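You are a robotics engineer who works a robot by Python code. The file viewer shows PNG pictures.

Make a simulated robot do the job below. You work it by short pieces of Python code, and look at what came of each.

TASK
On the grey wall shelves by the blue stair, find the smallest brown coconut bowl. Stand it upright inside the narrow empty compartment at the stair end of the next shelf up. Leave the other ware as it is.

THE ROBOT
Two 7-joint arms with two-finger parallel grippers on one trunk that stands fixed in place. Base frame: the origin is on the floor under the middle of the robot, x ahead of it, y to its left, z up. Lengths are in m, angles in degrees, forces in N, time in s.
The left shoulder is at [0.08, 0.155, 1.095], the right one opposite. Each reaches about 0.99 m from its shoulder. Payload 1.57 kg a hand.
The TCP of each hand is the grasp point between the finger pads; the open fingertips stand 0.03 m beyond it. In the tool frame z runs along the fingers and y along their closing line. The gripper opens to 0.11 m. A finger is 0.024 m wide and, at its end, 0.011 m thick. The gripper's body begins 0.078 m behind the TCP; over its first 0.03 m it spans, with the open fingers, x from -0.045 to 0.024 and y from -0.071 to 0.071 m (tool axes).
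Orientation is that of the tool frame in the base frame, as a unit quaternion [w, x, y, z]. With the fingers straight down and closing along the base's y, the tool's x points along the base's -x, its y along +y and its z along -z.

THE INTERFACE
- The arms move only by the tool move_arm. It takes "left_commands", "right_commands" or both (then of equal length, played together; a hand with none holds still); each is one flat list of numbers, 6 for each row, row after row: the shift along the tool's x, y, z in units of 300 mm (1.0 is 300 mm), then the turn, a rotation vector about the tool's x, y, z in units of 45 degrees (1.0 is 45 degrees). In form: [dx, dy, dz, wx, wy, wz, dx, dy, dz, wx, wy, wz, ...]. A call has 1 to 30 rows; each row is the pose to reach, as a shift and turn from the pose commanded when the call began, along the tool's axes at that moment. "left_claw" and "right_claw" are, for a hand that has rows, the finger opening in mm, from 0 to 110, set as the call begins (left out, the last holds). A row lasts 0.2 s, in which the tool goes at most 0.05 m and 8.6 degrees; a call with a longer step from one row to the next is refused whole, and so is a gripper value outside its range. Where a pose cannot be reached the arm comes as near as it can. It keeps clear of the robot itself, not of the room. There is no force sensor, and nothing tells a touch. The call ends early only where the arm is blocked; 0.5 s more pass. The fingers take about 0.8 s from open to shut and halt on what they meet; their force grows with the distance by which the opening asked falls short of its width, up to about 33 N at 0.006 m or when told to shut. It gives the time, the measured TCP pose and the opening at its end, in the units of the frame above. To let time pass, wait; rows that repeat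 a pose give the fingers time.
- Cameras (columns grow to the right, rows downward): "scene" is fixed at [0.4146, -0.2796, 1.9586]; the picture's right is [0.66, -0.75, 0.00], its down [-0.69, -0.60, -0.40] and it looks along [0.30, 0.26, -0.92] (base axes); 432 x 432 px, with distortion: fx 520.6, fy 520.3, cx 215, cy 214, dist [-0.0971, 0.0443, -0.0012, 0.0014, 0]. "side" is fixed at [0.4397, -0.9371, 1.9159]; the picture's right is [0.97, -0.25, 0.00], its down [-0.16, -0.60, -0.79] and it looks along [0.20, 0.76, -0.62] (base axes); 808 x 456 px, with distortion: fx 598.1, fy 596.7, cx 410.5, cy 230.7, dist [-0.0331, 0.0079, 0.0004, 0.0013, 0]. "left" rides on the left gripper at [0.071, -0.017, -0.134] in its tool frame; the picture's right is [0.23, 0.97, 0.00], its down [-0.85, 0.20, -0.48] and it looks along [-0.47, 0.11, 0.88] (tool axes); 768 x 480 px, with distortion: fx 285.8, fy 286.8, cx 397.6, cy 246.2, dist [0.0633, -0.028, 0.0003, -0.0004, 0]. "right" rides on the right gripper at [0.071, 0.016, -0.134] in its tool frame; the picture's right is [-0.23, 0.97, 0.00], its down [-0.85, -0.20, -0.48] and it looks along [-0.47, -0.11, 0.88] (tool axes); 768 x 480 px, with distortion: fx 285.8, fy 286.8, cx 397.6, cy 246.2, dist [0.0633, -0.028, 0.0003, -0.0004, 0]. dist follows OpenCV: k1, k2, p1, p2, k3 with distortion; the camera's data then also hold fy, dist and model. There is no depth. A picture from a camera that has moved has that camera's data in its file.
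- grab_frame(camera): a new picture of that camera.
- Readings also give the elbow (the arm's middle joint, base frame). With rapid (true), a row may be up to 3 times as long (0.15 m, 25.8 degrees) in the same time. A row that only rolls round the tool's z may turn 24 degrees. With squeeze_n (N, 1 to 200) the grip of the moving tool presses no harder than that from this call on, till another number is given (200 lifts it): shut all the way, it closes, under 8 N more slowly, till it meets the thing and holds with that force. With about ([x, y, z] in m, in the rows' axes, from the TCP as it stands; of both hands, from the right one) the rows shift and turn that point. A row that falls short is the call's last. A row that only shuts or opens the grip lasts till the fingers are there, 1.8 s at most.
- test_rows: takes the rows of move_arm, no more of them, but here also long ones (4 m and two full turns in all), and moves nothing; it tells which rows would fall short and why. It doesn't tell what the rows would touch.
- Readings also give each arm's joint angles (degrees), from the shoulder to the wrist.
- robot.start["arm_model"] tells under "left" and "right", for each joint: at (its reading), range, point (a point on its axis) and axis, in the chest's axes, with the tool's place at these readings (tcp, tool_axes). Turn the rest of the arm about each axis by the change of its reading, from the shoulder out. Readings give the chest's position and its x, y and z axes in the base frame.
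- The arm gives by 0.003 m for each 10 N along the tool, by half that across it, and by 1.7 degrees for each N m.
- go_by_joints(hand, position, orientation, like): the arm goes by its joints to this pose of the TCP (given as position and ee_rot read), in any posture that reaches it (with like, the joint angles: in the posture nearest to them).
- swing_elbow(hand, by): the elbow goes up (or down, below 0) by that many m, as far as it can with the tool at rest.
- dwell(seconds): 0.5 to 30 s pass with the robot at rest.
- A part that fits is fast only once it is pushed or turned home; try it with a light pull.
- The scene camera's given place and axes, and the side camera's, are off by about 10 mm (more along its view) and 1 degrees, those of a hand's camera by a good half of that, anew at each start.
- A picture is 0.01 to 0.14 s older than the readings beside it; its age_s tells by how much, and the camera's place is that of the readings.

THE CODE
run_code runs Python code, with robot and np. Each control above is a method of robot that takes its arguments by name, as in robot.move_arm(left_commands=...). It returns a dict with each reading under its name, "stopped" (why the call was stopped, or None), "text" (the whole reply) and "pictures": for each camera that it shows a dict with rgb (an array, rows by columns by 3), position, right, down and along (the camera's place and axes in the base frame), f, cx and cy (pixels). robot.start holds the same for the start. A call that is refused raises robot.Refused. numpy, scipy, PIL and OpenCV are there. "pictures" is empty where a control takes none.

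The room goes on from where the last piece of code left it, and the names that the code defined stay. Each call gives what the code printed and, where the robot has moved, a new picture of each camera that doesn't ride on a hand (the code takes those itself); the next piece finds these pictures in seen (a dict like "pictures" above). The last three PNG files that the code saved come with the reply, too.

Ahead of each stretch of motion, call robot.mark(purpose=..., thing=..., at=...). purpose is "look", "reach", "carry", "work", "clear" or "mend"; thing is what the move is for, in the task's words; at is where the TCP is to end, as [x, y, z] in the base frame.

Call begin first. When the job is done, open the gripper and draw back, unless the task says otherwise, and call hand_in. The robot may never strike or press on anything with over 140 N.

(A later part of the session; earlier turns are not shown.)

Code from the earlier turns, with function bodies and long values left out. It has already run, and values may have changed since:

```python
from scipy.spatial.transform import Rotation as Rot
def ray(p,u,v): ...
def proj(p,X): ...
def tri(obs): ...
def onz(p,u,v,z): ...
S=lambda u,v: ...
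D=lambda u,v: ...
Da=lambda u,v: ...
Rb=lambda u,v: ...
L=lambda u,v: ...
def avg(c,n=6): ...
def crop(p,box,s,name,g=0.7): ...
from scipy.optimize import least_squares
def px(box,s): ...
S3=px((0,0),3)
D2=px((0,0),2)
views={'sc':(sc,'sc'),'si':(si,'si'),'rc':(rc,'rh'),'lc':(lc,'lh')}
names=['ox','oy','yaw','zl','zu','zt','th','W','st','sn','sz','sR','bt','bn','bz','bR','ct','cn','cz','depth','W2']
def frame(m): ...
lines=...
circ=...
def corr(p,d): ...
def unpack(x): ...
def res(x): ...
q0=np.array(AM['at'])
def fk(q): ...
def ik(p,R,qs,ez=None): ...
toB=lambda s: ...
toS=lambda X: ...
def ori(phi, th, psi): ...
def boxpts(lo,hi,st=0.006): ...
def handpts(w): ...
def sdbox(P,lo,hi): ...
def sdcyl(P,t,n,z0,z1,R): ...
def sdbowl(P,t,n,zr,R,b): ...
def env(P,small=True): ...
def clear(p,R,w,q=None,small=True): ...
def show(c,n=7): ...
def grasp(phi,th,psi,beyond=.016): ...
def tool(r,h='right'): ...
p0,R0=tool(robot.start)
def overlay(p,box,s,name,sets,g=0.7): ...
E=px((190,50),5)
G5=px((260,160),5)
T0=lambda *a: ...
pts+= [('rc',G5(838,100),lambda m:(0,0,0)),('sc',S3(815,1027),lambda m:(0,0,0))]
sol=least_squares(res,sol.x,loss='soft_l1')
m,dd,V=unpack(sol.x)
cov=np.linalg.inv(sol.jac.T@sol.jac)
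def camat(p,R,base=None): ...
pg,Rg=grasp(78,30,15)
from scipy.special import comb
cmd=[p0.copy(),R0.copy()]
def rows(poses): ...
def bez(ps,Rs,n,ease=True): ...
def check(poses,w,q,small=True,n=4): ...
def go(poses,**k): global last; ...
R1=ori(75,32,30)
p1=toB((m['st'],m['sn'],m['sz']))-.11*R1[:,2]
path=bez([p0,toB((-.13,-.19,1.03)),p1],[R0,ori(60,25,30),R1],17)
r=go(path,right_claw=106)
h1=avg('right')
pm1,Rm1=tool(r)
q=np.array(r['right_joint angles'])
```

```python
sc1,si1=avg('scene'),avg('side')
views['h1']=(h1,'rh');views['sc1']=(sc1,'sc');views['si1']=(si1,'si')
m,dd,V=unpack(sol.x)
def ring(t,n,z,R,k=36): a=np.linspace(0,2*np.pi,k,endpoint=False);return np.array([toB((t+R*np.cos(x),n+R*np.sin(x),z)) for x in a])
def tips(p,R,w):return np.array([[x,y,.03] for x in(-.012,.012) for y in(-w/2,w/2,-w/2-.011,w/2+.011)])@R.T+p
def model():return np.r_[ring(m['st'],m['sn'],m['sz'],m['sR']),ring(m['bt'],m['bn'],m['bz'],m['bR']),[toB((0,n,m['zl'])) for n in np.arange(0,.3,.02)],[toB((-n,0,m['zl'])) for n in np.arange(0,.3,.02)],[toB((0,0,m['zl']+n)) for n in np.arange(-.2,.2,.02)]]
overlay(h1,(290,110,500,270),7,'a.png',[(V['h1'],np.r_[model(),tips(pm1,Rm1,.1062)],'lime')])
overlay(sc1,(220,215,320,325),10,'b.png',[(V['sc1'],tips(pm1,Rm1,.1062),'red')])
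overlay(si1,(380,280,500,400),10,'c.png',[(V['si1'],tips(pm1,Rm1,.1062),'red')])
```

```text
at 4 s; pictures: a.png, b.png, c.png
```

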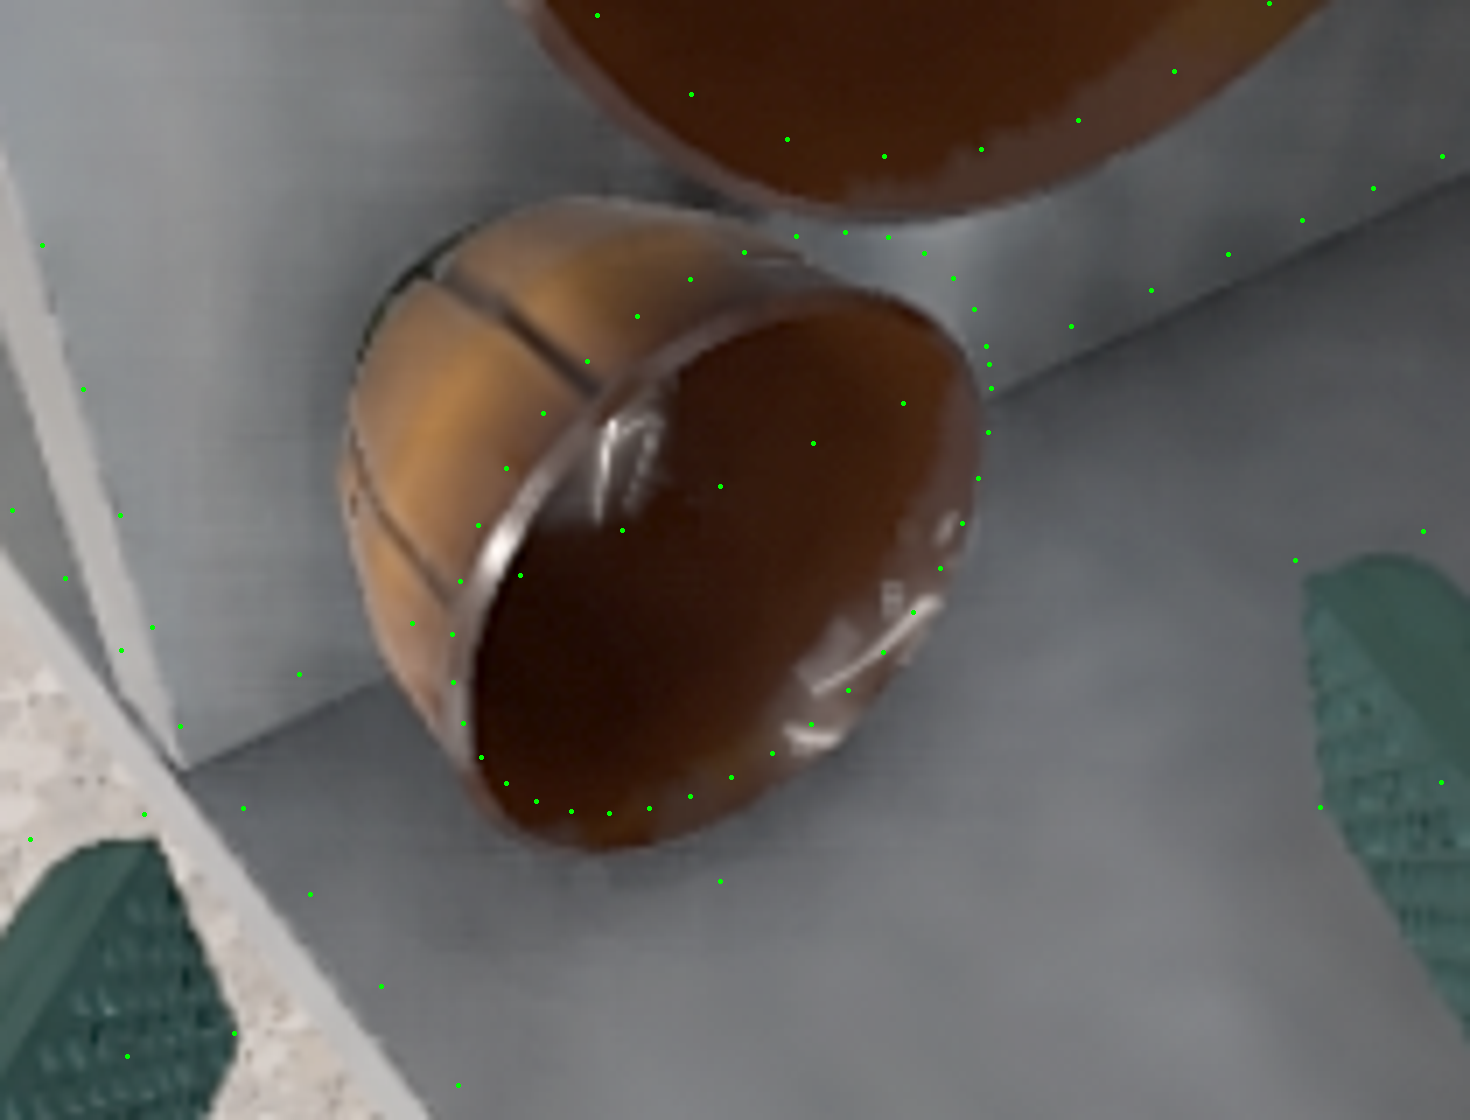

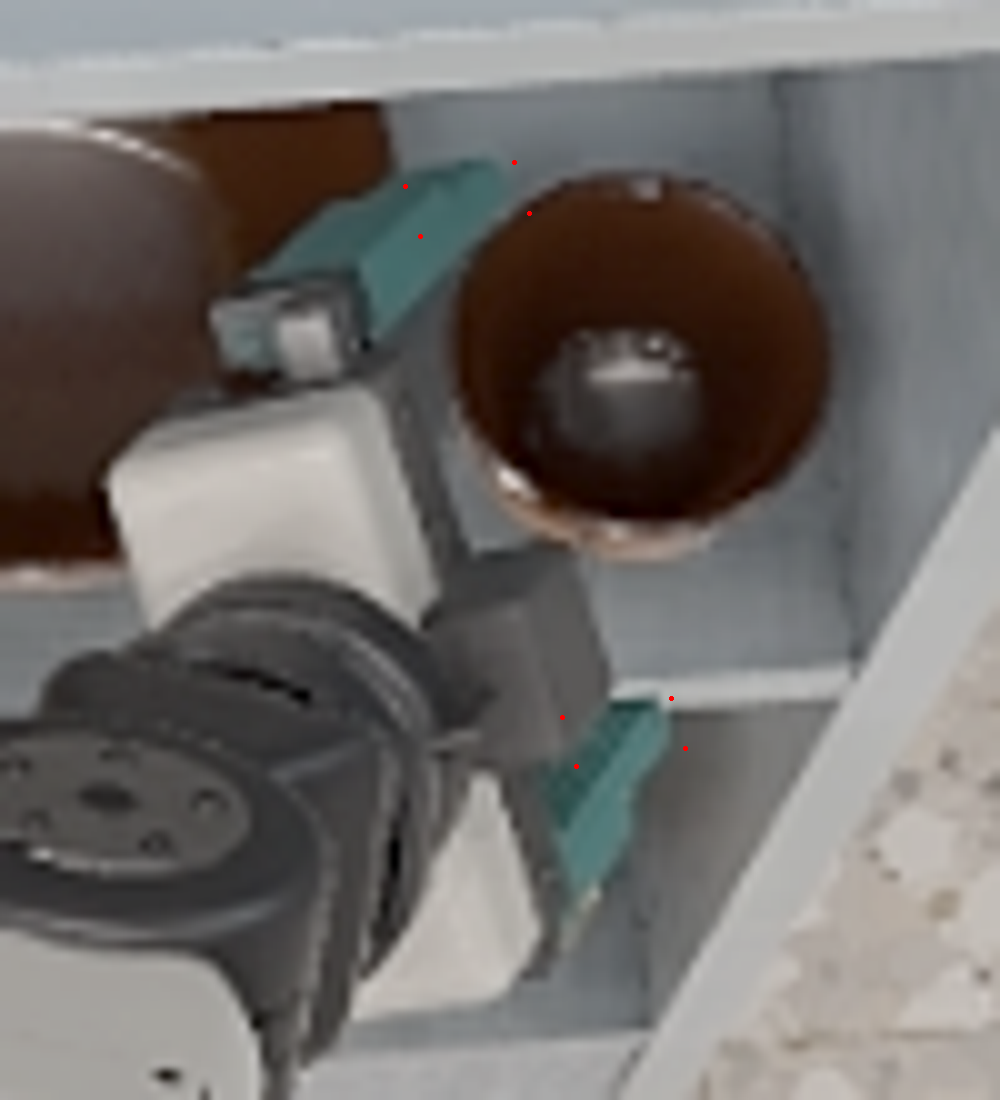

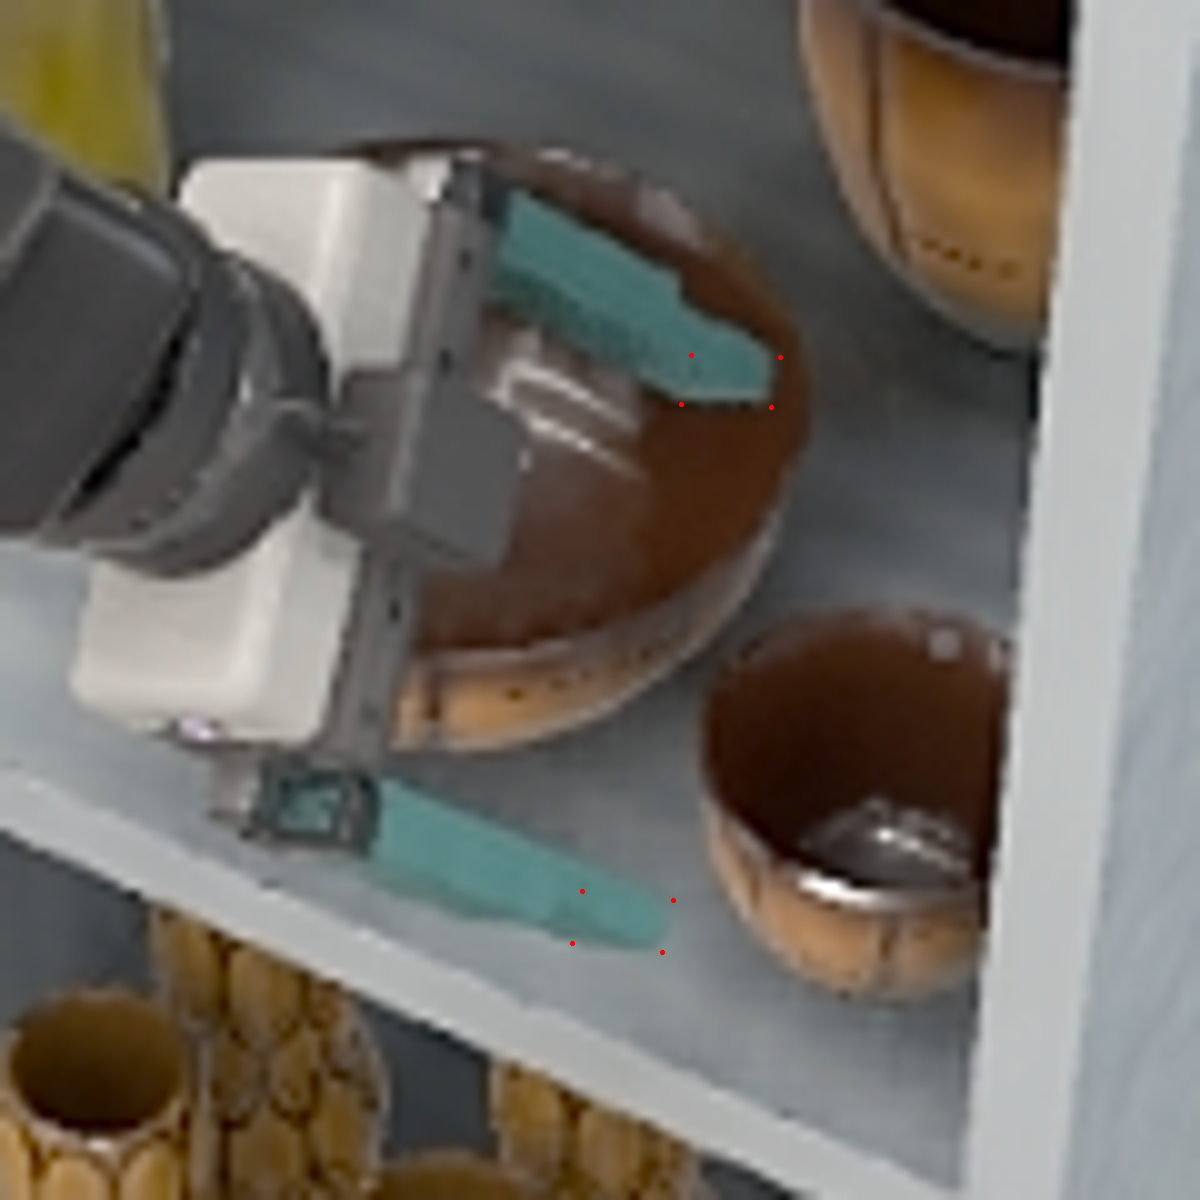

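```python
H=px((290,110),7);S10=px((220,215),10);D10=px((380,280),10)
pts+=[('h1',H(188,773),lambda m:(0,0,m['zl']))]
lines+=[('h1',H(1468,175),lambda m:((0,0,m['zl']),(0,1,0))),('h1',H(1000,398),lambda m:((0,0,m['zl']),(0,1,0))),
('h1',H(2,150),lambda m:((0,0,m['zl']),(1,0,0))),('h1',D2(500,2),lambda m:((0,0,m['zl']),(1,0,0))),
('h1',D2(479,2),lambda m:((0,0,m['zl']-m['th']),(1,0,0))),
('h1',H(430,1118),lambda m:((0,0,0),(0,0,1))),('h1',D2(767,622),lambda m:((0,0,0),(0,0,1))),('h1',D2(417,160),lambda m:((0,0,0),(0,0,1)))]
circ+=[('h1',[H(*q) for q in [(600,854),(700,830),(838,743),(940,612),(985,440),(950,335),(850,286),(740,306),(600,392),(490,530),(452,680),(490,812)]],'s'),
('h1',[H(*q) for q in [(890,222),(700,182),(1100,170),(1325,2),(560,62)]]+[D2(*q) for q in [(1060,82),(1094,5),(690,150),(667,40)]],'b')]
T1=lambda *a:pm1+Rm1@np.array(a)
hw=.0105
extra=[('si',E(455,1305),T0(0,-.066,.03),1.0),
('rc',G5(245,350),T0(hw,-.055,.03),1.5),('rc',G5(307,497),T0(-hw,-.055,.03),1.5),('rc',G5(1100,163),T0(hw,.055,.03),1.5),('rc',G5(1110,320),T0(-hw,.055,.03),1.5),
('h1',H(158,838),T1(hw,-.0531,.03),1.5),('h1',H(238,1040),T1(-hw,-.0531,.03),1.5),('h1',H(1303,582),T1(hw,.0531,.03),1.5),('h1',H(1320,808),T1(-hw,.0531,.03),1.5),
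('sc1',S10(660,700),T1(-hw,-.0531,.03),.7),('si1',D10(683,400),T1(hw,.0531,.03),.7),('si1',D10(768,400),T1(-hw,.0531,.03),.7),('si1',D10(668,905),T1(-hw,-.0531,.03),1.)]
sol=least_squares(res,sol.x,loss='soft_l1');m,dd,V=unpack(sol.x);O,F=frame(m)
cov=np.linalg.inv(sol.jac.T@sol.jac)
print({k:(round(float(m[k]),4),round(float(cov[i,i]**.5),4)) for i,k in enumerate(names)})
print(dd);print(np.round(res(sol.x),1))
# profile from silhouette
sil=[H(*q) for q in [(820,270),(740,222),(600,197),(500,215),(420,265),(360,345),(340,480),(352,570),(385,680),(440,745)]]
zs=np.arange(m['sz'],m['zl']-.001,-.005)
def prof(par):
    b,pw=par;return m['sR']*np.clip(1-((m['sz']-zs)/b)**pw,0,1)**(1/pw)
for z in zs:
    print(round(m['sz']-z,3),round(min(np.linalg.norm(toS(onz(V['h1'],*uv,z))[:2]-[m['st'],m['sn']]) for uv in sil),4))
overlay(h1,(290,110,500,270),7,'a.png',[(V['h1'],np.r_[model(),tips(pm1,Rm1,.1062)],'lime')])
```

```text
{'ox': (0.7799, 0.001), 'oy': (-0.2114, 0.0007), 'yaw': (-0.7887, 0.0034), 'zl': (0.8267, 0.0012), 'zu': (1.2146, 0.0014), 'zt': (1.5821, 0.0022), 'th': (0.023, 0.0012), 'W': (0.3624, 0.0018), 'st': (-0.0488, 0.0008), 'sn': (0.0583, 0.0007), 'sz': (0.8857, 0.0009), 'sR': (0.042, 0.0003), 'bt': (-0.1806, 0.0009), 'bn': (0.0972, 0.001), 'bz': (0.896, 0.0011), 'bR': (0.0829, 0.0005), 'ct': (-0.3388, 0.0017), 'cn': (0.0488, 0.0032), 'cz': (1.0263, 0.0053), 'depth': (0.3435, 0.0035), 'W2': (0.8022, 0.0042)}
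{'sc': array([-0.0109, -0.0005,  0.0016, -0.005 , -0.0002,  0.0127]), 'si': array([0.0042, 0.0063, 0.0085, 0.0006, 0.0045, 0.0133]), 'rh': array([ 0.0023, -0.0009, -0.0086,  0.0049,  0.0023,  0.0029]), 'lh': array([-0.0067, -0.0031, -0.008 ,  0.014 , -0.0096,  0.0205])}
[ 1.2  0.2  0.4  0.5 -2.2 -0.8 -0.2  0.4  0.6  0.7  0.3 -0.   0.9  0.2
 -0.5 -0.8 -0.2  0.2 -0.3  0.3 -0.2  0.2  0.5  0.3  0.1 -0.7 -0.8 -0.1
  0.6 -0.9  0.   0.1 -0.1  0.4 -0.3 -0.4  0.3  0.3 -3.1 -2.1 -1.4  0.7
  2.7  0.1 -1.3 -0.3 -0.1 -0.7  0.5  0.5 -0.8 -1.5 -1.  -0.1 -1.1  0.2
  0.8  4.  -1.1 -0.4  1.1  0.1  0.4 -0.5  0.6 -0.2  0.8 -0.5  0.1 -1.
  0.  -0.1  2.3  1.2 -0.3  0.3 -0.   0.2 -0.4 -0.8  1.   0.3 -0.8  0.2
  0.2  1.5  0.1  1.9  0.7 -1.   0.1 -0.8 -0.2 -0.6 -0.  -0.5  0.  -0.5
  0.8 -0.3  0.3  0.3 -0.9  0.1  0.1  0.4  1.1  1.6 -0.2 -1.5 -0.4  0.3
  1.1  0.4  0.1 -2.1 -0.2 -0.8 -0.4 -0.5  1.9  1.8 -0.6 -1.  -0.4  0.
  1.5  2.1 -0.6 -0.7  0.   1.1  0.5 -1.3 -0.2  1.3 -0.9  0.2 -1.2 -0.3
 -0.5  1.4  1.2  0.7 -0.6 -0.8  1.4 -0.1  0.8  0.  -0.1 -0.1 -1.3 -0.7
 -0.1 -0.1 -1.2 -1.4 -1.6  0.3  0.2 -0.7  0.4 -0.1 -0.8 -1.6 -0.1  0.1
 -0.5 -0.   1.2  0.6  0.9  0.6  0.1  0.4  1.2  0.6 -0.2 -1.2  0.7  0.3
  0.4 -1.7 -0.8 -1.1  2.  -1.4  2.9]
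0.0 0.0436
0.005 0.0412
0.01 0.0392
0.015 0.038
0.02 0.0377
0.025 0.0377
0.03 0.0366
0.035 0.0361
0.04 0.0332
0.045 0.0307
0.05 0.0278
0.055 0.0241
0.06 0.0198
at 4 s; pictures: a.png
```

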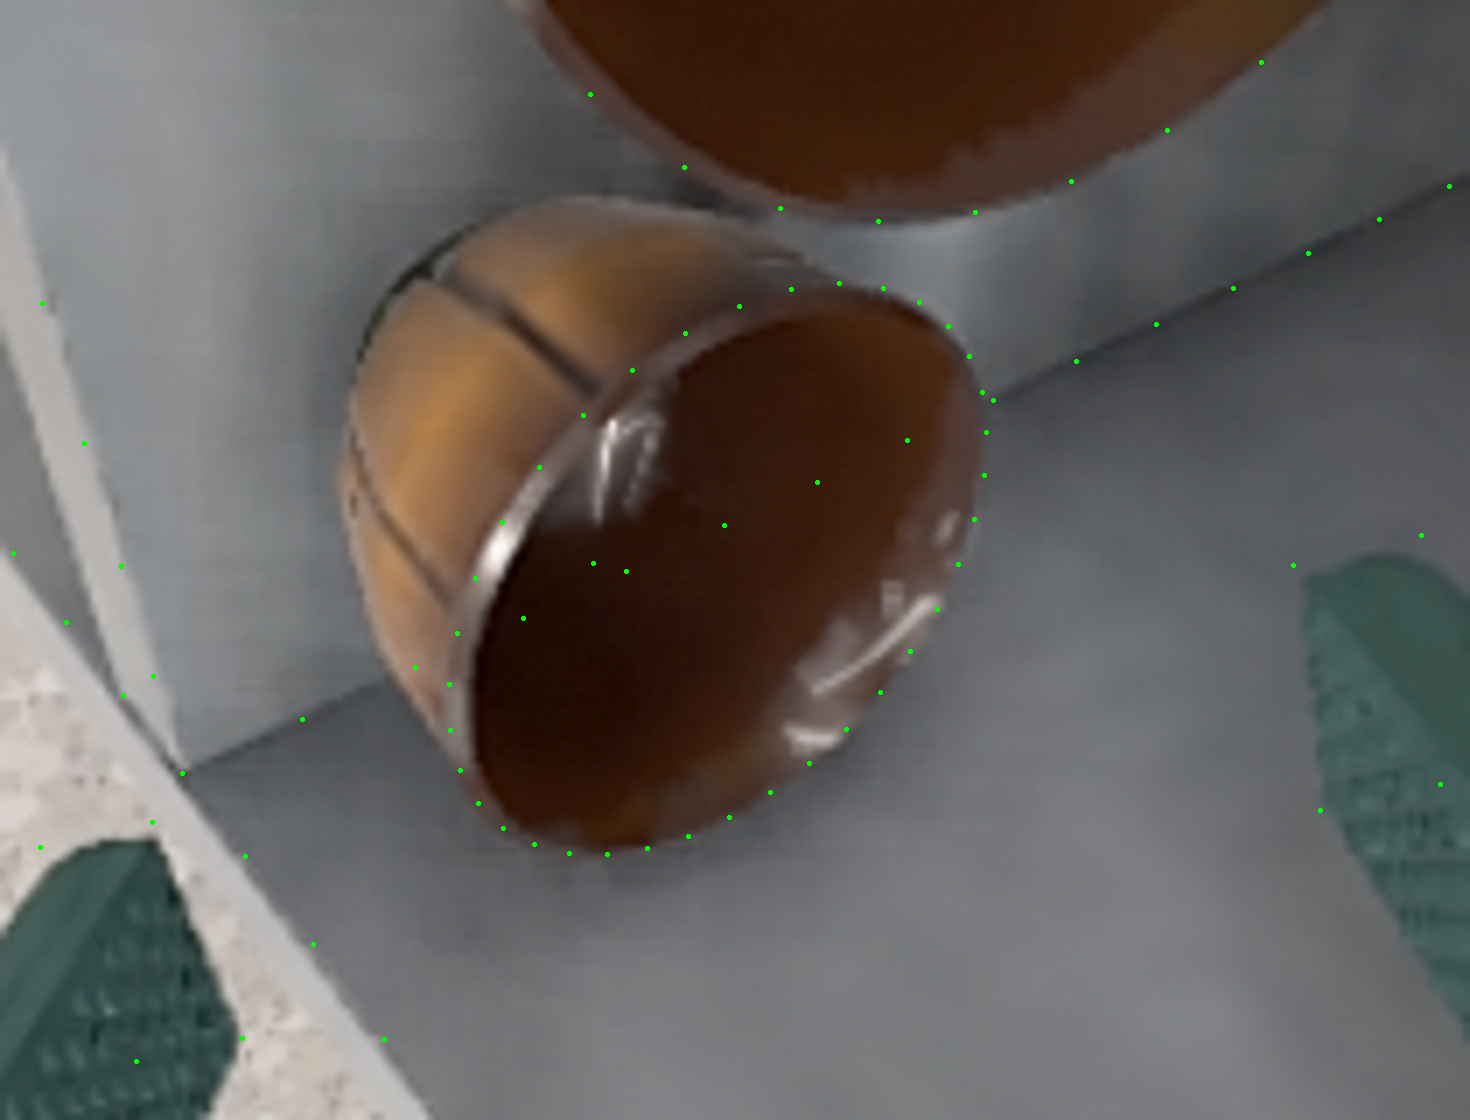

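```python
pg,Rg=grasp(78,30,13,beyond=.019)
print(pg,toS(pg))
path=bez([cmd[0],pg-.05*Rg[:,2]+F@np.array([0,.004,0]),pg],[cmd[1],ori(77,32,17),Rg],9)
check(path,.106,q,n=6)
print(robot.test_rows(right_commands=rows(path))['text'])
```

```text
[ 0.7811 -0.1344  0.8858] [-0.0538  0.0551  0.8858]
[-0.093  0.007  0.958] 7mm 1.7deg [ 15.  35.  19. 111.  58. -13. -30.] ffront/small:47 wrist/up:48 frear/big:59 ffront/wall:62 body/up:64 frear/small:71
[-0.089  0.015  0.951] 11mm 2.4deg [  8.  36.  12. 109.  67. -12. -36.] wrist/up:35 ffront/small:39 frear/big:50 ffront/wall:56 frear/small:61 body/up:65
[-0.084  0.024  0.942] 13mm 2.8deg [  4.  37.   8. 106.  79. -12. -48.] wrist/up:24 ffront/small:29 frear/big:38 frear/small:49 ffront/wall:50 fore/up:58
[-0.078  0.032  0.932] 15mm 2.8deg [  4.  40.  10. 103.  89. -16. -59.] wrist/up:17 ffront/small:20 frear/big:27 frear/small:36 ffront/wall:43 fore/up:47
[-0.072  0.04   0.921] 15mm 2.5deg [  4.  43.  11.  99.  95. -19. -66.] ffront/small:14 wrist/up:14 frear/big:20 frear/small:23 ffront/wall:36 fore/up:40
[-0.066  0.046  0.91 ] 14mm 2.1deg [  4.  45.  13.  96.  98. -22. -70.] ffront/small:11 frear/small:14 wrist/up:17 frear/big:19 ffront/wall:29 ffront/low:35
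[-0.061  0.051  0.899] 12mm 1.6deg [  5.  47.  13.  94. 101. -24. -73.] ffront/small:10 frear/small:11 frear/big:19 wrist/up:22 ffront/wall:24 ffront/low:26
[-0.057  0.054  0.891] 10mm 1.1deg [  5.  49.  14.  92. 102. -26. -76.] frear/small:11 ffront/small:11 frear/big:18 ffront/low:19 ffront/wall:20 wrist/up:29
[-0.054  0.055  0.886] 6mm 0.6deg [  5.  50.  14.  91. 103. -26. -77.] frear/small:10 ffront/small:11 ffront/low:14 ffront/wall:17 frear/big:18 wrist/up:33
every row is in reach
at 4 s; pictures: scene, side
```

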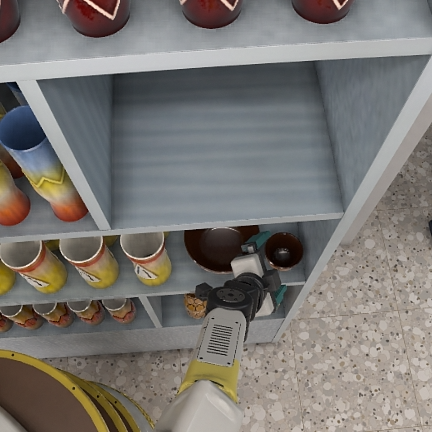

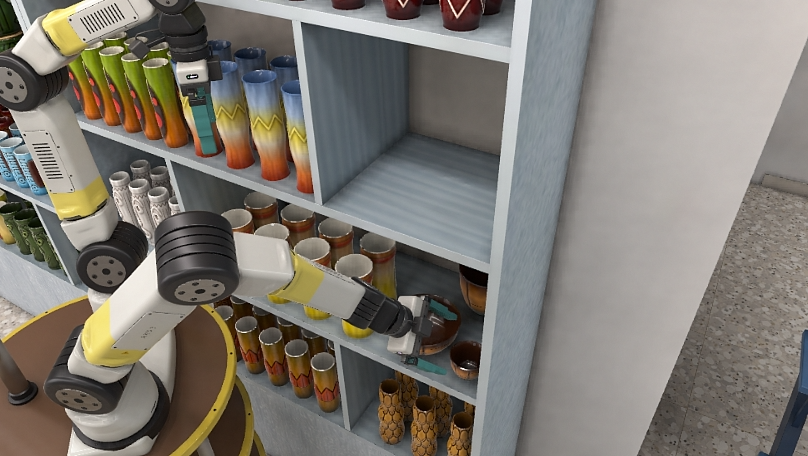

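```python
path=bez([cmd[0],pg-.045*Rg[:,2]+F@np.array([0,.002,0]),pg],[cmd[1],ori(77,33,22),Rg],9)
check(path,.106,q,n=4)
mn=min(min(clear(p,R,.106,ik(p,R,q)[0]).values()) for p,R in path);print(mn)
if mn>.008:
    robot.mark(purpose='reach',thing='smallest brown coconut bowl',at=[float(v) for v in pg])
    r=go(path);h2=avg('right');pm2,Rm2=tool(r);q=np.array(r['right_joint angles'])
    views['h2']=(h2,'rh');m,dd,V=unpack(sol.x)
    overlay(h2,(200,80,620,360),3,'a.png',[(V['h2'],np.r_[model(),tips(pm2,Rm2,.1062)],'lime')])
    crop(avg('side'),(380,280,500,400),8,'b.png')
    print(show(clear(pm2,Rm2,.106,q)))
```

```text
[-0.092  0.007  0.958] 8mm 1.1deg [ 16.  35.  21. 112.  56. -13. -28.] ffront/small:46 wrist/up:50 frear/big:59 ffront/wall:61
[-0.088  0.015  0.95 ] 12mm 1.7deg [ 12.  36.  17. 110.  61. -13. -32.] ffront/small:37 wrist/up:40 frear/big:50 ffront/wall:55
[-0.083  0.024  0.94 ] 14mm 2.1deg [  7.  38.  12. 107.  68. -13. -37.] ffront/small:27 wrist/up:30 frear/big:39 ffront/wall:49
[-0.077  0.032  0.93 ] 15mm 2.4deg [  4.  40.   8. 104.  78. -13. -46.] ffront/small:18 wrist/up:23 frear/big:28 frear/small:36
[-0.071  0.04   0.918] 15mm 2.5deg [  3.  42.   9. 101.  87. -16. -56.] ffront/small:13 wrist/up:21 frear/big:21 frear/small:24
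[-0.066  0.046  0.908] 14mm 2.5deg [  4.  45.  11.  98.  94. -19. -64.] ffront/small:10 frear/small:14 frear/big:20 wrist/up:22
[-0.06   0.051  0.898] 12mm 2.2deg [  5.  47.  13.  95.  98. -22. -70.] ffront/small:10 frear/small:11 frear/big:19 ffront/wall:23
[-0.056  0.054  0.891] 9mm 1.8deg [  5.  49.  14.  92. 101. -25. -74.] frear/small:11 ffront/small:11 ffront/low:17 frear/big:19
[-0.054  0.055  0.886] 6mm 1.2deg [  5.  50.  15.  91. 103. -26. -77.] frear/small:10 ffront/small:11 ffront/low:14 ffront/wall:17
0.009964195425248441
t: 6.8
left_position: [0.3379, 0.1066, 1.3983]
left_ee_rot: [0.0, 0.0, 1.0, -0.001]
left_gripper_width: 0.11
left_joint angles: [-5.2, -11.0, 16.9, 83.1, -5.7, 110.7, 19.9]
left_elbow: [0.0399, 0.2113, 1.4837]
right_position: [0.7811, -0.136, 0.8857]
right_ee_rot: [0.277, 0.3, 0.912, 0.031]
right_gripper_width: 0.1062
right_joint angles: [2.1, 48.7, 10.0, 91.7, 105.9, -23.9, -77.9]
right_elbow: [0.3994, -0.1987, 1.3229]
right joints allow a turn about the tool's z of: [290.0, -90.0]
chest position: [0.0832, 0.001, 1.0941]
chest axes: [[1.0, 0.0, -0.0029], [0.0, 1.0, 0.0], [0.0029, 0.0, 1.0]]
stopped None err mm [ 0.  -1.6 -0.1] deg [-0.01  0.09 -0.26]
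frear/small:9 ffront/small:13 ffront/low:14 ffront/wall:16 frear/big:19 wrist/up:31 fore/up:33
at 7 s; pictures: scene, side, a.png, b.png
```

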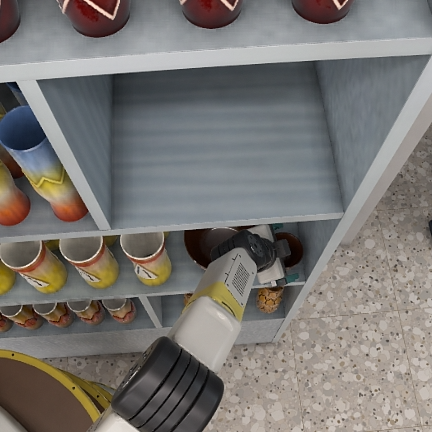

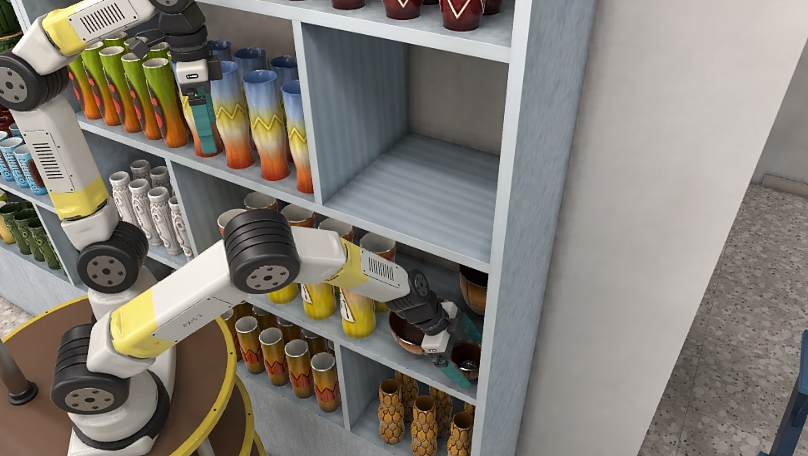

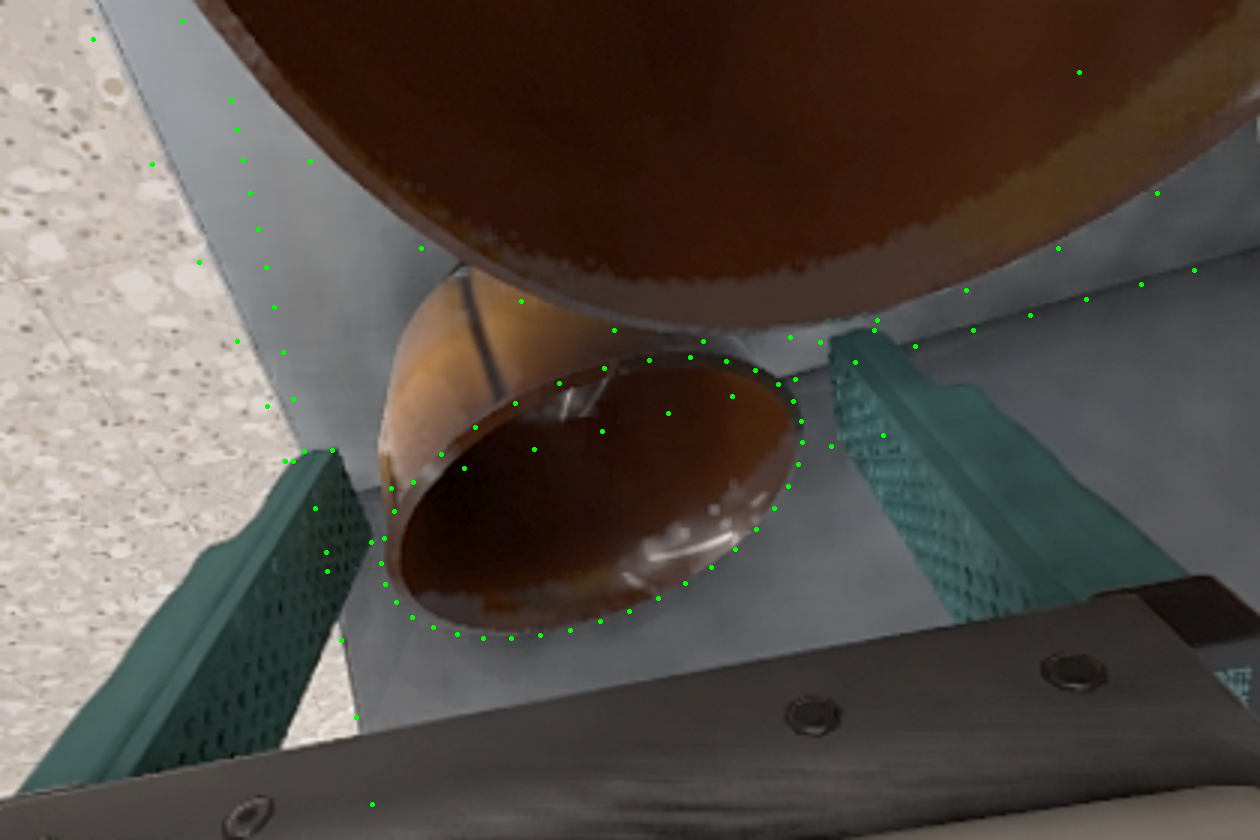

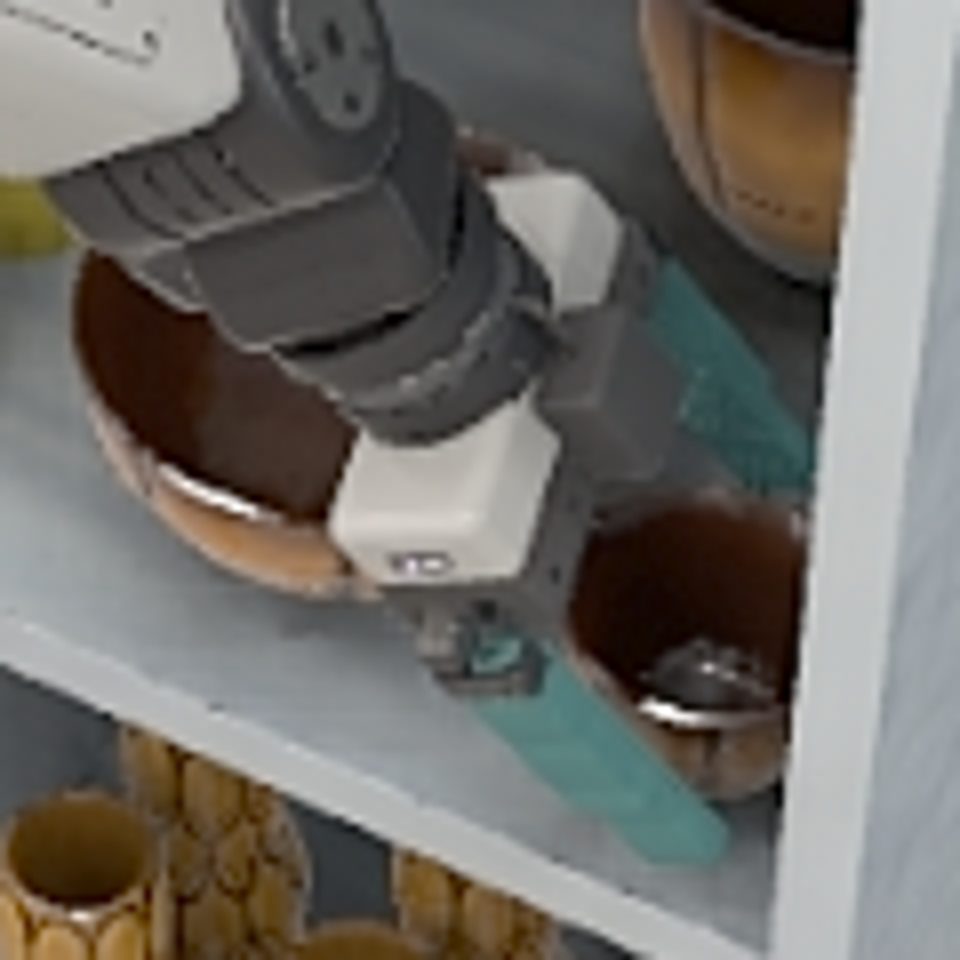

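```python
robot.mark(purpose='reach',thing='smallest brown coconut bowl',at=[float(v) for v in pg])
r=go([(pg,Rg)],right_claw=0,squeeze_n=20)
h3=avg('right');pm3,Rm3=tool(r);q=np.array(r['right_joint angles'])
views['h3']=(h3,'rh');m,dd,V=unpack(sol.x)
overlay(h3,(280,150,520,320),5,'a.png',[(V['h3'],np.r_[model(),tips(pm3,Rm3,r['right_gripper_width'])],'lime')])
crop(avg('side'),(380,280,500,400),8,'b.png')
```

```text
t: 8.5
left_position: [0.3378, 0.1068, 1.3983]
left_ee_rot: [0.0, 0.0, 1.0, -0.001]
left_gripper_width: 0.11
left_joint angles: [-5.2, -11.0, 16.9, 83.1, -5.7, 110.7, 19.9]
left_elbow: [0.0413, 0.2081, 1.4831]
right_position: [0.7792, -0.1353, 0.8872]
right_ee_rot: [0.276, 0.301, 0.912, 0.034]
right_gripper_width: 0.0848
right_joint angles: [2.4, 48.6, 10.2, 91.7, 106.0, -23.6, -78.0]
right_elbow: [0.3982, -0.2017, 1.3252]
right joints allow a turn about the tool's z of: [290.0, -90.0]
chest position: [0.0829, 0.001, 1.0942]
chest axes: [[1.0, 0.0, -0.0027], [0.0, 1.0, -0.0001], [0.0027, 0.0001, 1.0]]
stopped None err mm [-1.9 -0.9  1.4] deg [-0.25  0.29 -0.05]
at 9 s; pictures: scene, side, a.png, b.png
```

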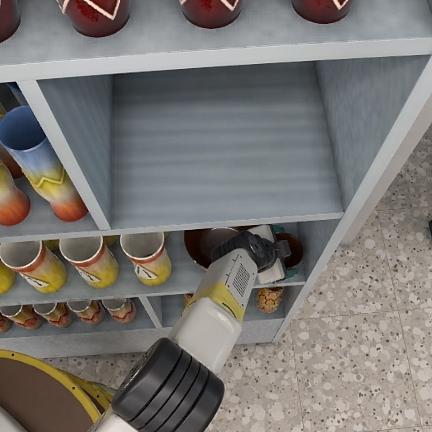

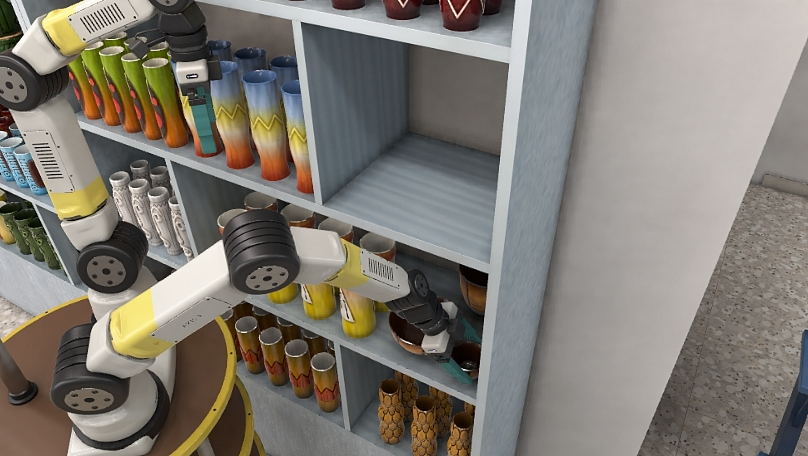

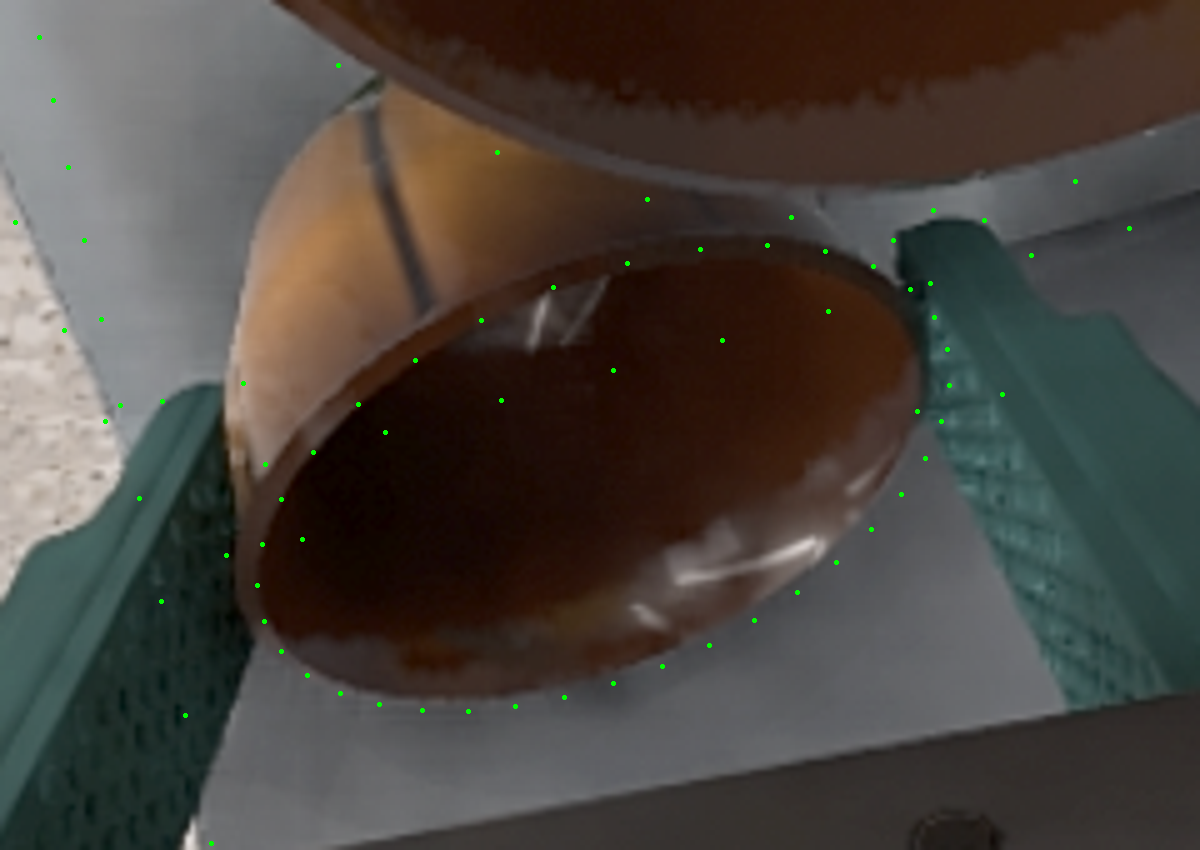

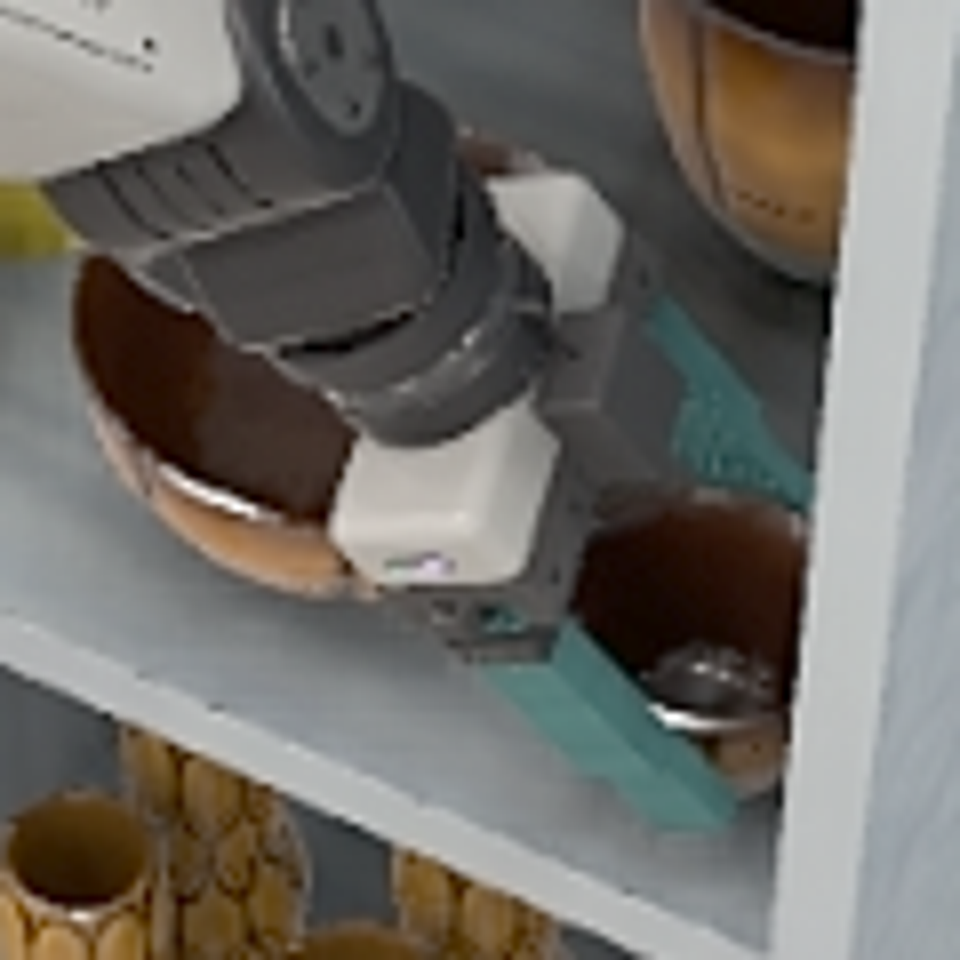

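```python
from scipy.interpolate import CubicSpline, PchipInterpolator
bc=toB((m['st']-.0005,m['sn']-.002,m['sz']))   # rim centre now
rel=Rm3.T@(bc-pm3);up_t=Rm3.T@np.array([0,0,1.]);HB=m['sz']-m['zl']
a=np.linspace(0,2*np.pi,24,endpoint=False)
BP=np.array([[r_*np.cos(x),r_*np.sin(x),-d] for d,r_ in [(0,.043),(.02,.04),(.035,.036),(.05,.028),(HB,.02)] for x in a])@Rm3+rel
def poseB(t,n,zb,yaw):
    R=Rot.from_euler('z',yaw,degrees=True).as_matrix()@Rg;return toB((t,n,zb+HB))-R@rel,R
def spline(W,steps):
    W=np.array(W,float);s=np.r_[0,np.cumsum(steps)];f=PchipInterpolator(s,W);return [poseB(*f(i)) for i in range(1,s[-1]+1)]
def check2(poses,w,q,n=4):
    pp,RR=cmd
    for p,R in poses:
        q,e=ik(p,R,q);c=clear(p,R,w,q,False)
        for k,d in env(toS(p+BP@R.T),False).items():c['bowl/'+k]=d.min()
        print(toS(p).round(3),'%.0fmm %.1fdeg'%(np.linalg.norm(p-pp)*1000,np.degrees(Rot.from_matrix(RR.T@R).magnitude())),q.round(0),round(e,1),show(c,n));pp,RR=p,R
s0=toS(pg+Rg@rel);print(s0,rel)
zl,zu=s0[2]-HB,m['zu']
for Y in (0,30):
    W=[(s0[0],s0[1],zl,0),(s0[0]-.002,s0[1]-.008,zl+.014,0),(-.062,-.03,zl+.03,Y*.1),(-.085,-.105,zl+.13,Y*.5),(-.12,-.115,zu-.06,Y*.85),(-.145,-.05,zu+.028,Y),(-.15,.06,zu+.028,Y),(-.15,.105,zu+.018,Y)]
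    path=spline(W,[2,4,4,6,4,4,3]);print('Y',Y)
    check2(path,.085,q)
    print(robot.test_rows(right_commands=rows(path))['text'])
```

```text
[-0.0486  0.0583  0.8844] [-0.004   0.0017  0.0045]
Y 0
[-0.055  0.053  0.893] 8mm 0.0deg [  3.  48.  11.  91. 107. -24. -79.] 0.0 bowl/low:6 bowl/wall:6 bowl/big:12 ffront/wall:20
[-0.056  0.047  0.9  ] 9mm 0.0deg [  3.  47.  11.  93. 107. -24. -79.] 0.0 bowl/wall:8 bowl/low:13 bowl/big:13 wrist/up:21
[-0.058  0.035  0.904] 13mm 0.0deg [  3.  45.  10.  95. 106. -23. -78.] 0.0 bowl/wall:9 bowl/low:17 bowl/big:17 wrist/up:20
[-0.06   0.014  0.907] 22mm 0.0deg [  4.  43.   9.  99. 104. -21. -76.] 0.0 bowl/wall:12 bowl/low:20 frear/big:25 bowl/big:25
[-0.064 -0.011  0.91 ] 25mm 0.0deg [  4.  40.   7. 103. 100. -19. -72.] 0.0 bowl/wall:17 bowl/low:23 frear/big:32 bowl/big:38
[-0.067 -0.033  0.916] 23mm 0.0deg [  4.  38.   5. 107.  97. -17. -69.] 0.0 bowl/wall:26 bowl/low:30 frear/big:42 bowl/big:51
[-0.072 -0.055  0.93 ] 27mm 0.0deg [  5.  34.   5. 111.  97. -16. -70.] 0.0 bowl/wall:42 bowl/low:54 frear/big:57 frear/wall:57
[-0.078 -0.079  0.955] 35mm 0.0deg [  8.  29.   7. 114. 101. -16. -75.] 0.0 bowl/wall:62 frear/wall:67 frear/big:79 body/up:88
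[-0.084 -0.098  0.986] 37mm 0.0deg [ 12.  24.  11. 117. 109. -18. -84.] 0.0 frear/wall:80 bowl/wall:81 body/up:89 frear/big:106
[-0.09  -0.108  1.016] 32mm 0.0deg [ 16.  20.  16. 117. 117. -20. -93.] 0.0 body/up:84 frear/wall:91 bowl/wall:92 body/wall:117
[-0.096 -0.111  1.047] 31mm 0.0deg [  19.   17.   20.  117.  125.  -23. -101.] 0.0 body/up:74 frear/wall:97 frear/up:98 bowl/wall:98
[-0.102 -0.114  1.081] 35mm 0.0deg [  22.   13.   24.  115.  133.  -27. -109.] 0.0 body/up:66 frear/up:84 frear/wall:103 bowl/wall:104
[-0.107 -0.116  1.117] 37mm 0.0deg [  24.   10.   27.  113.  141.  -31. -115.] 0.0 body/up:68 frear/up:74 bowl/up:103 bowl/wall:109
[-0.113 -0.117  1.153] 36mm 0.0deg [  25.    7.   28.  110.  147.  -36. -121.] 0.0 frear/up:64 body/up:74 bowl/up:82 bowl/wall:114
[-0.119 -0.118  1.186] 34mm 0.0deg [  25.    5.   29.  107.  151.  -40. -124.] 0.0 frear/up:59 bowl/up:72 body/up:86 bowl/wall:119
[-0.125 -0.118  1.215] 30mm 0.0deg [  25.    3.   30.  104.  153.  -44. -127.] 0.0 frear/up:58 bowl/up:72 body/up:103 bowl/wall:123
[-0.132 -0.112  1.244] 30mm 0.0deg [  24.    3.   31.  100.  154.  -49. -127.] 0.0 frear/up:54 bowl/up:69 body/up:121 bowl/wall:124
[-0.14  -0.096  1.272] 34mm 0.0deg [  21.    4.   32.   95.  153.  -54. -126.] 0.0 frear/up:53 bowl/up:61 bowl/wall:121 wrist/div:121
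[-0.146 -0.075  1.294] 31mm 0.0deg [  18.    6.   33.   89.  151.  -59. -123.] 0.0 bowl/up:52 frear/up:63 wrist/div:101 cam/div:103
[-0.15  -0.053  1.303] 24mm 0.0deg [  15.    9.   34.   85.  148.  -63. -120.] 0.0 bowl/up:41 frear/up:67 wrist/div:81 cam/div:83
[-0.152 -0.028  1.303] 25mm 0.0deg [  12.   13.   34.   82.  145.  -65. -117.] 0.0 bowl/up:28 cam/div:61 wrist/div:61 frear/up:67
[-0.154  0.002  1.303] 31mm 0.0deg [   8.   17.   34.   77.  141.  -67. -114.] 0.0 bowl/up:28 cam/div:38 wrist/div:38 wrist/top:54
[-0.155  0.033  1.303] 30mm 0.0deg [   4.   22.   34.   71.  139.  -70. -113.] 0.0 wrist/div:22 bowl/up:28 wrist/top:31 cam/div:32
[-0.155  0.057  1.303] 24mm 0.0deg [   0.   26.   33.   66.  137.  -72. -112.] 0.0 wrist/div:16 wrist/top:18 bowl/up:28 fore/top:28
[-0.155  0.075  1.302] 18mm 0.0deg [  -2.   28.   33.   62.  135.  -74. -112.] 0.0 wrist/top:14 wrist/div:16 bowl/up:26 fore/top:28
[-0.155  0.09   1.298] 16mm 0.0deg [  -4.   31.   32.   59.  134.  -75. -111.] 0.0 wrist/div:16 wrist/top:17 bowl/up:23 cam/div:31
[-0.155  0.102  1.293] 13mm 0.0deg [  -5.   33.   32.   57.  133.  -75. -111.] 0.0 wrist/div:16 bowl/up:18 wrist/top:22 cam/div:31
every row is in reach
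Y 30
[-0.055  0.053  0.893] 8mm 0.0deg [  3.  48.  11.  91. 107. -24. -79.] 0.0 bowl/low:6 bowl/wall:6 bowl/big:12 ffront/wall:20
[-0.056  0.047  0.9  ] 9mm 0.0deg [  3.  47.  11.  93. 107. -24. -79.] 0.0 bowl/wall:8 bowl/low:13 bowl/big:13 wrist/up:21
[-0.058  0.035  0.904] 13mm 0.2deg [  3.  45.  10.  95. 106. -23. -78.] 0.0 bowl/wall:9 bowl/low:17 bowl/big:17 wrist/up:20
[-0.06   0.013  0.907] 22mm 0.7deg [  4.  43.   9.  99. 104. -21. -77.] 0.0 bowl/wall:12 bowl/low:20 frear/big:24 bowl/big:25
[-0.063 -0.011  0.91 ] 25mm 1.0deg [  5.  40.   7. 104. 100. -18. -74.] 0.0 bowl/wall:17 bowl/low:23 frear/big:31 bowl/big:37
[-0.067 -0.033  0.916] 23mm 1.1deg [  5.  37.   6. 107.  97. -15. -73.] 0.0 bowl/wall:27 bowl/low:30 frear/big:41 bowl/big:51
[-0.072 -0.056  0.93 ] 27mm 2.1deg [  8.  34.   6. 111.  97. -13. -76.] 0.0 bowl/wall:42 bowl/low:54 frear/big:54 frear/wall:61
[-0.077 -0.079  0.955] 35mm 3.3deg [ 15.  29.  12. 115. 104. -13. -89.] 0.0 bowl/wall:62 frear/wall:75 frear/big:76 bowl/low:88
[-0.083 -0.099  0.986] 37mm 3.6deg [  26.   25.   24.  117.  115.  -15. -106.] 0.0 bowl/wall:81 frear/wall:91 body/up:98 frear/big:105
[-0.089 -0.109  1.016] 32mm 2.9deg [  37.   22.   35.  117.  126.  -18. -120.] 0.0 body/up:91 bowl/wall:92 frear/wall:104 frear/up:125
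[-0.095 -0.113  1.047] 31mm 2.2deg [  44.   20.   44.  116.  134.  -22. -130.] 0.0 body/up:81 bowl/wall:98 frear/up:109 frear/wall:112
[-0.1   -0.115  1.081] 35mm 2.0deg [  52.   18.   53.  114.  142.  -26. -139.] 0.0 body/up:74 frear/up:97 bowl/wall:104 frear/wall:120
[-0.106 -0.117  1.117] 37mm 1.8deg [  58.   15.   60.  112.  150.  -31. -147.] 0.0 body/up:76 frear/up:83 bowl/up:103 bowl/wall:109
[-0.112 -0.119  1.153] 36mm 1.7deg [  64.   13.   67.  109.  156.  -35. -154.] 0.0 frear/up:69 bowl/up:82 body/up:89 bowl/wall:114
[-0.117 -0.12   1.186] 34mm 1.5deg [  69.   11.   72.  106.  162.  -40. -160.] 0.0 frear/up:60 bowl/up:72 body/up:110 bowl/wall:119
[-0.123 -0.12   1.215] 30mm 1.4deg [  75.   10.   79.  103.  164.  -45. -162.] 0.0 frear/up:60 bowl/up:72 bowl/wall:123 body/up:130
[-0.13  -0.114  1.244] 30mm 1.5deg [  76.   10.   83.   99.  164.  -49. -162.] 0.0 frear/up:58 bowl/up:69 bowl/wall:124 ffront/up:127
[-0.138 -0.098  1.272] 34mm 1.5deg [  70.   12.   81.   94.  162.  -54. -160.] 0.0 bowl/up:61 frear/up:63 ffront/up:113 bowl/wall:121
[-0.144 -0.077  1.294] 31mm 1.1deg [  61.   14.   78.   88.  158.  -59. -157.] 0.0 bowl/up:52 frear/up:67 ffront/up:101 bowl/wall:115
[-0.148 -0.055  1.303] 24mm 0.4deg [  53.   17.   74.   85.  154.  -61. -153.] 0.0 bowl/up:41 frear/up:69 ffront/up:89 bowl/wall:111
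[-0.15  -0.03   1.303] 25mm 0.0deg [  45.   20.   71.   82.  150.  -63. -149.] 0.0 bowl/up:28 frear/up:67 ffront/up:71 wrist/top:105
[-0.151  0.     1.303] 31mm 0.0deg [  37.   23.   67.   78.  145.  -65. -145.] 0.0 bowl/up:28 ffront/up:53 frear/up:67 wrist/top:82
[-0.152  0.031  1.303] 30mm 0.0deg [  29.   27.   64.   73.  141.  -67. -143.] 0.0 bowl/up:28 ffront/up:45 wrist/top:61 fore/top:66
[-0.153  0.055  1.303] 24mm 0.0deg [  23.   30.   62.   68.  138.  -69. -142.] 0.0 bowl/up:28 ffront/up:45 wrist/top:47 fore/top:49
[-0.153  0.073  1.302] 18mm 0.0deg [  20.   32.   61.   65.  136.  -70. -141.] 0.0 bowl/up:26 wrist/top:40 fore/top:40 ffront/up:44
[-0.153  0.088  1.298] 16mm 0.0deg [  17.   34.   59.   62.  135.  -71. -141.] 0.0 bowl/up:23 wrist/top:36 fore/top:37 ffront/up:40
[-0.153  0.1    1.293] 13mm 0.0deg [  15.   36.   59.   61.  134.  -71. -140.] 0.0 bowl/up:18 ffront/up:35 wrist/top:36 fore/top:39
every row is in reach
at 9 s; pictures: scene, side
```

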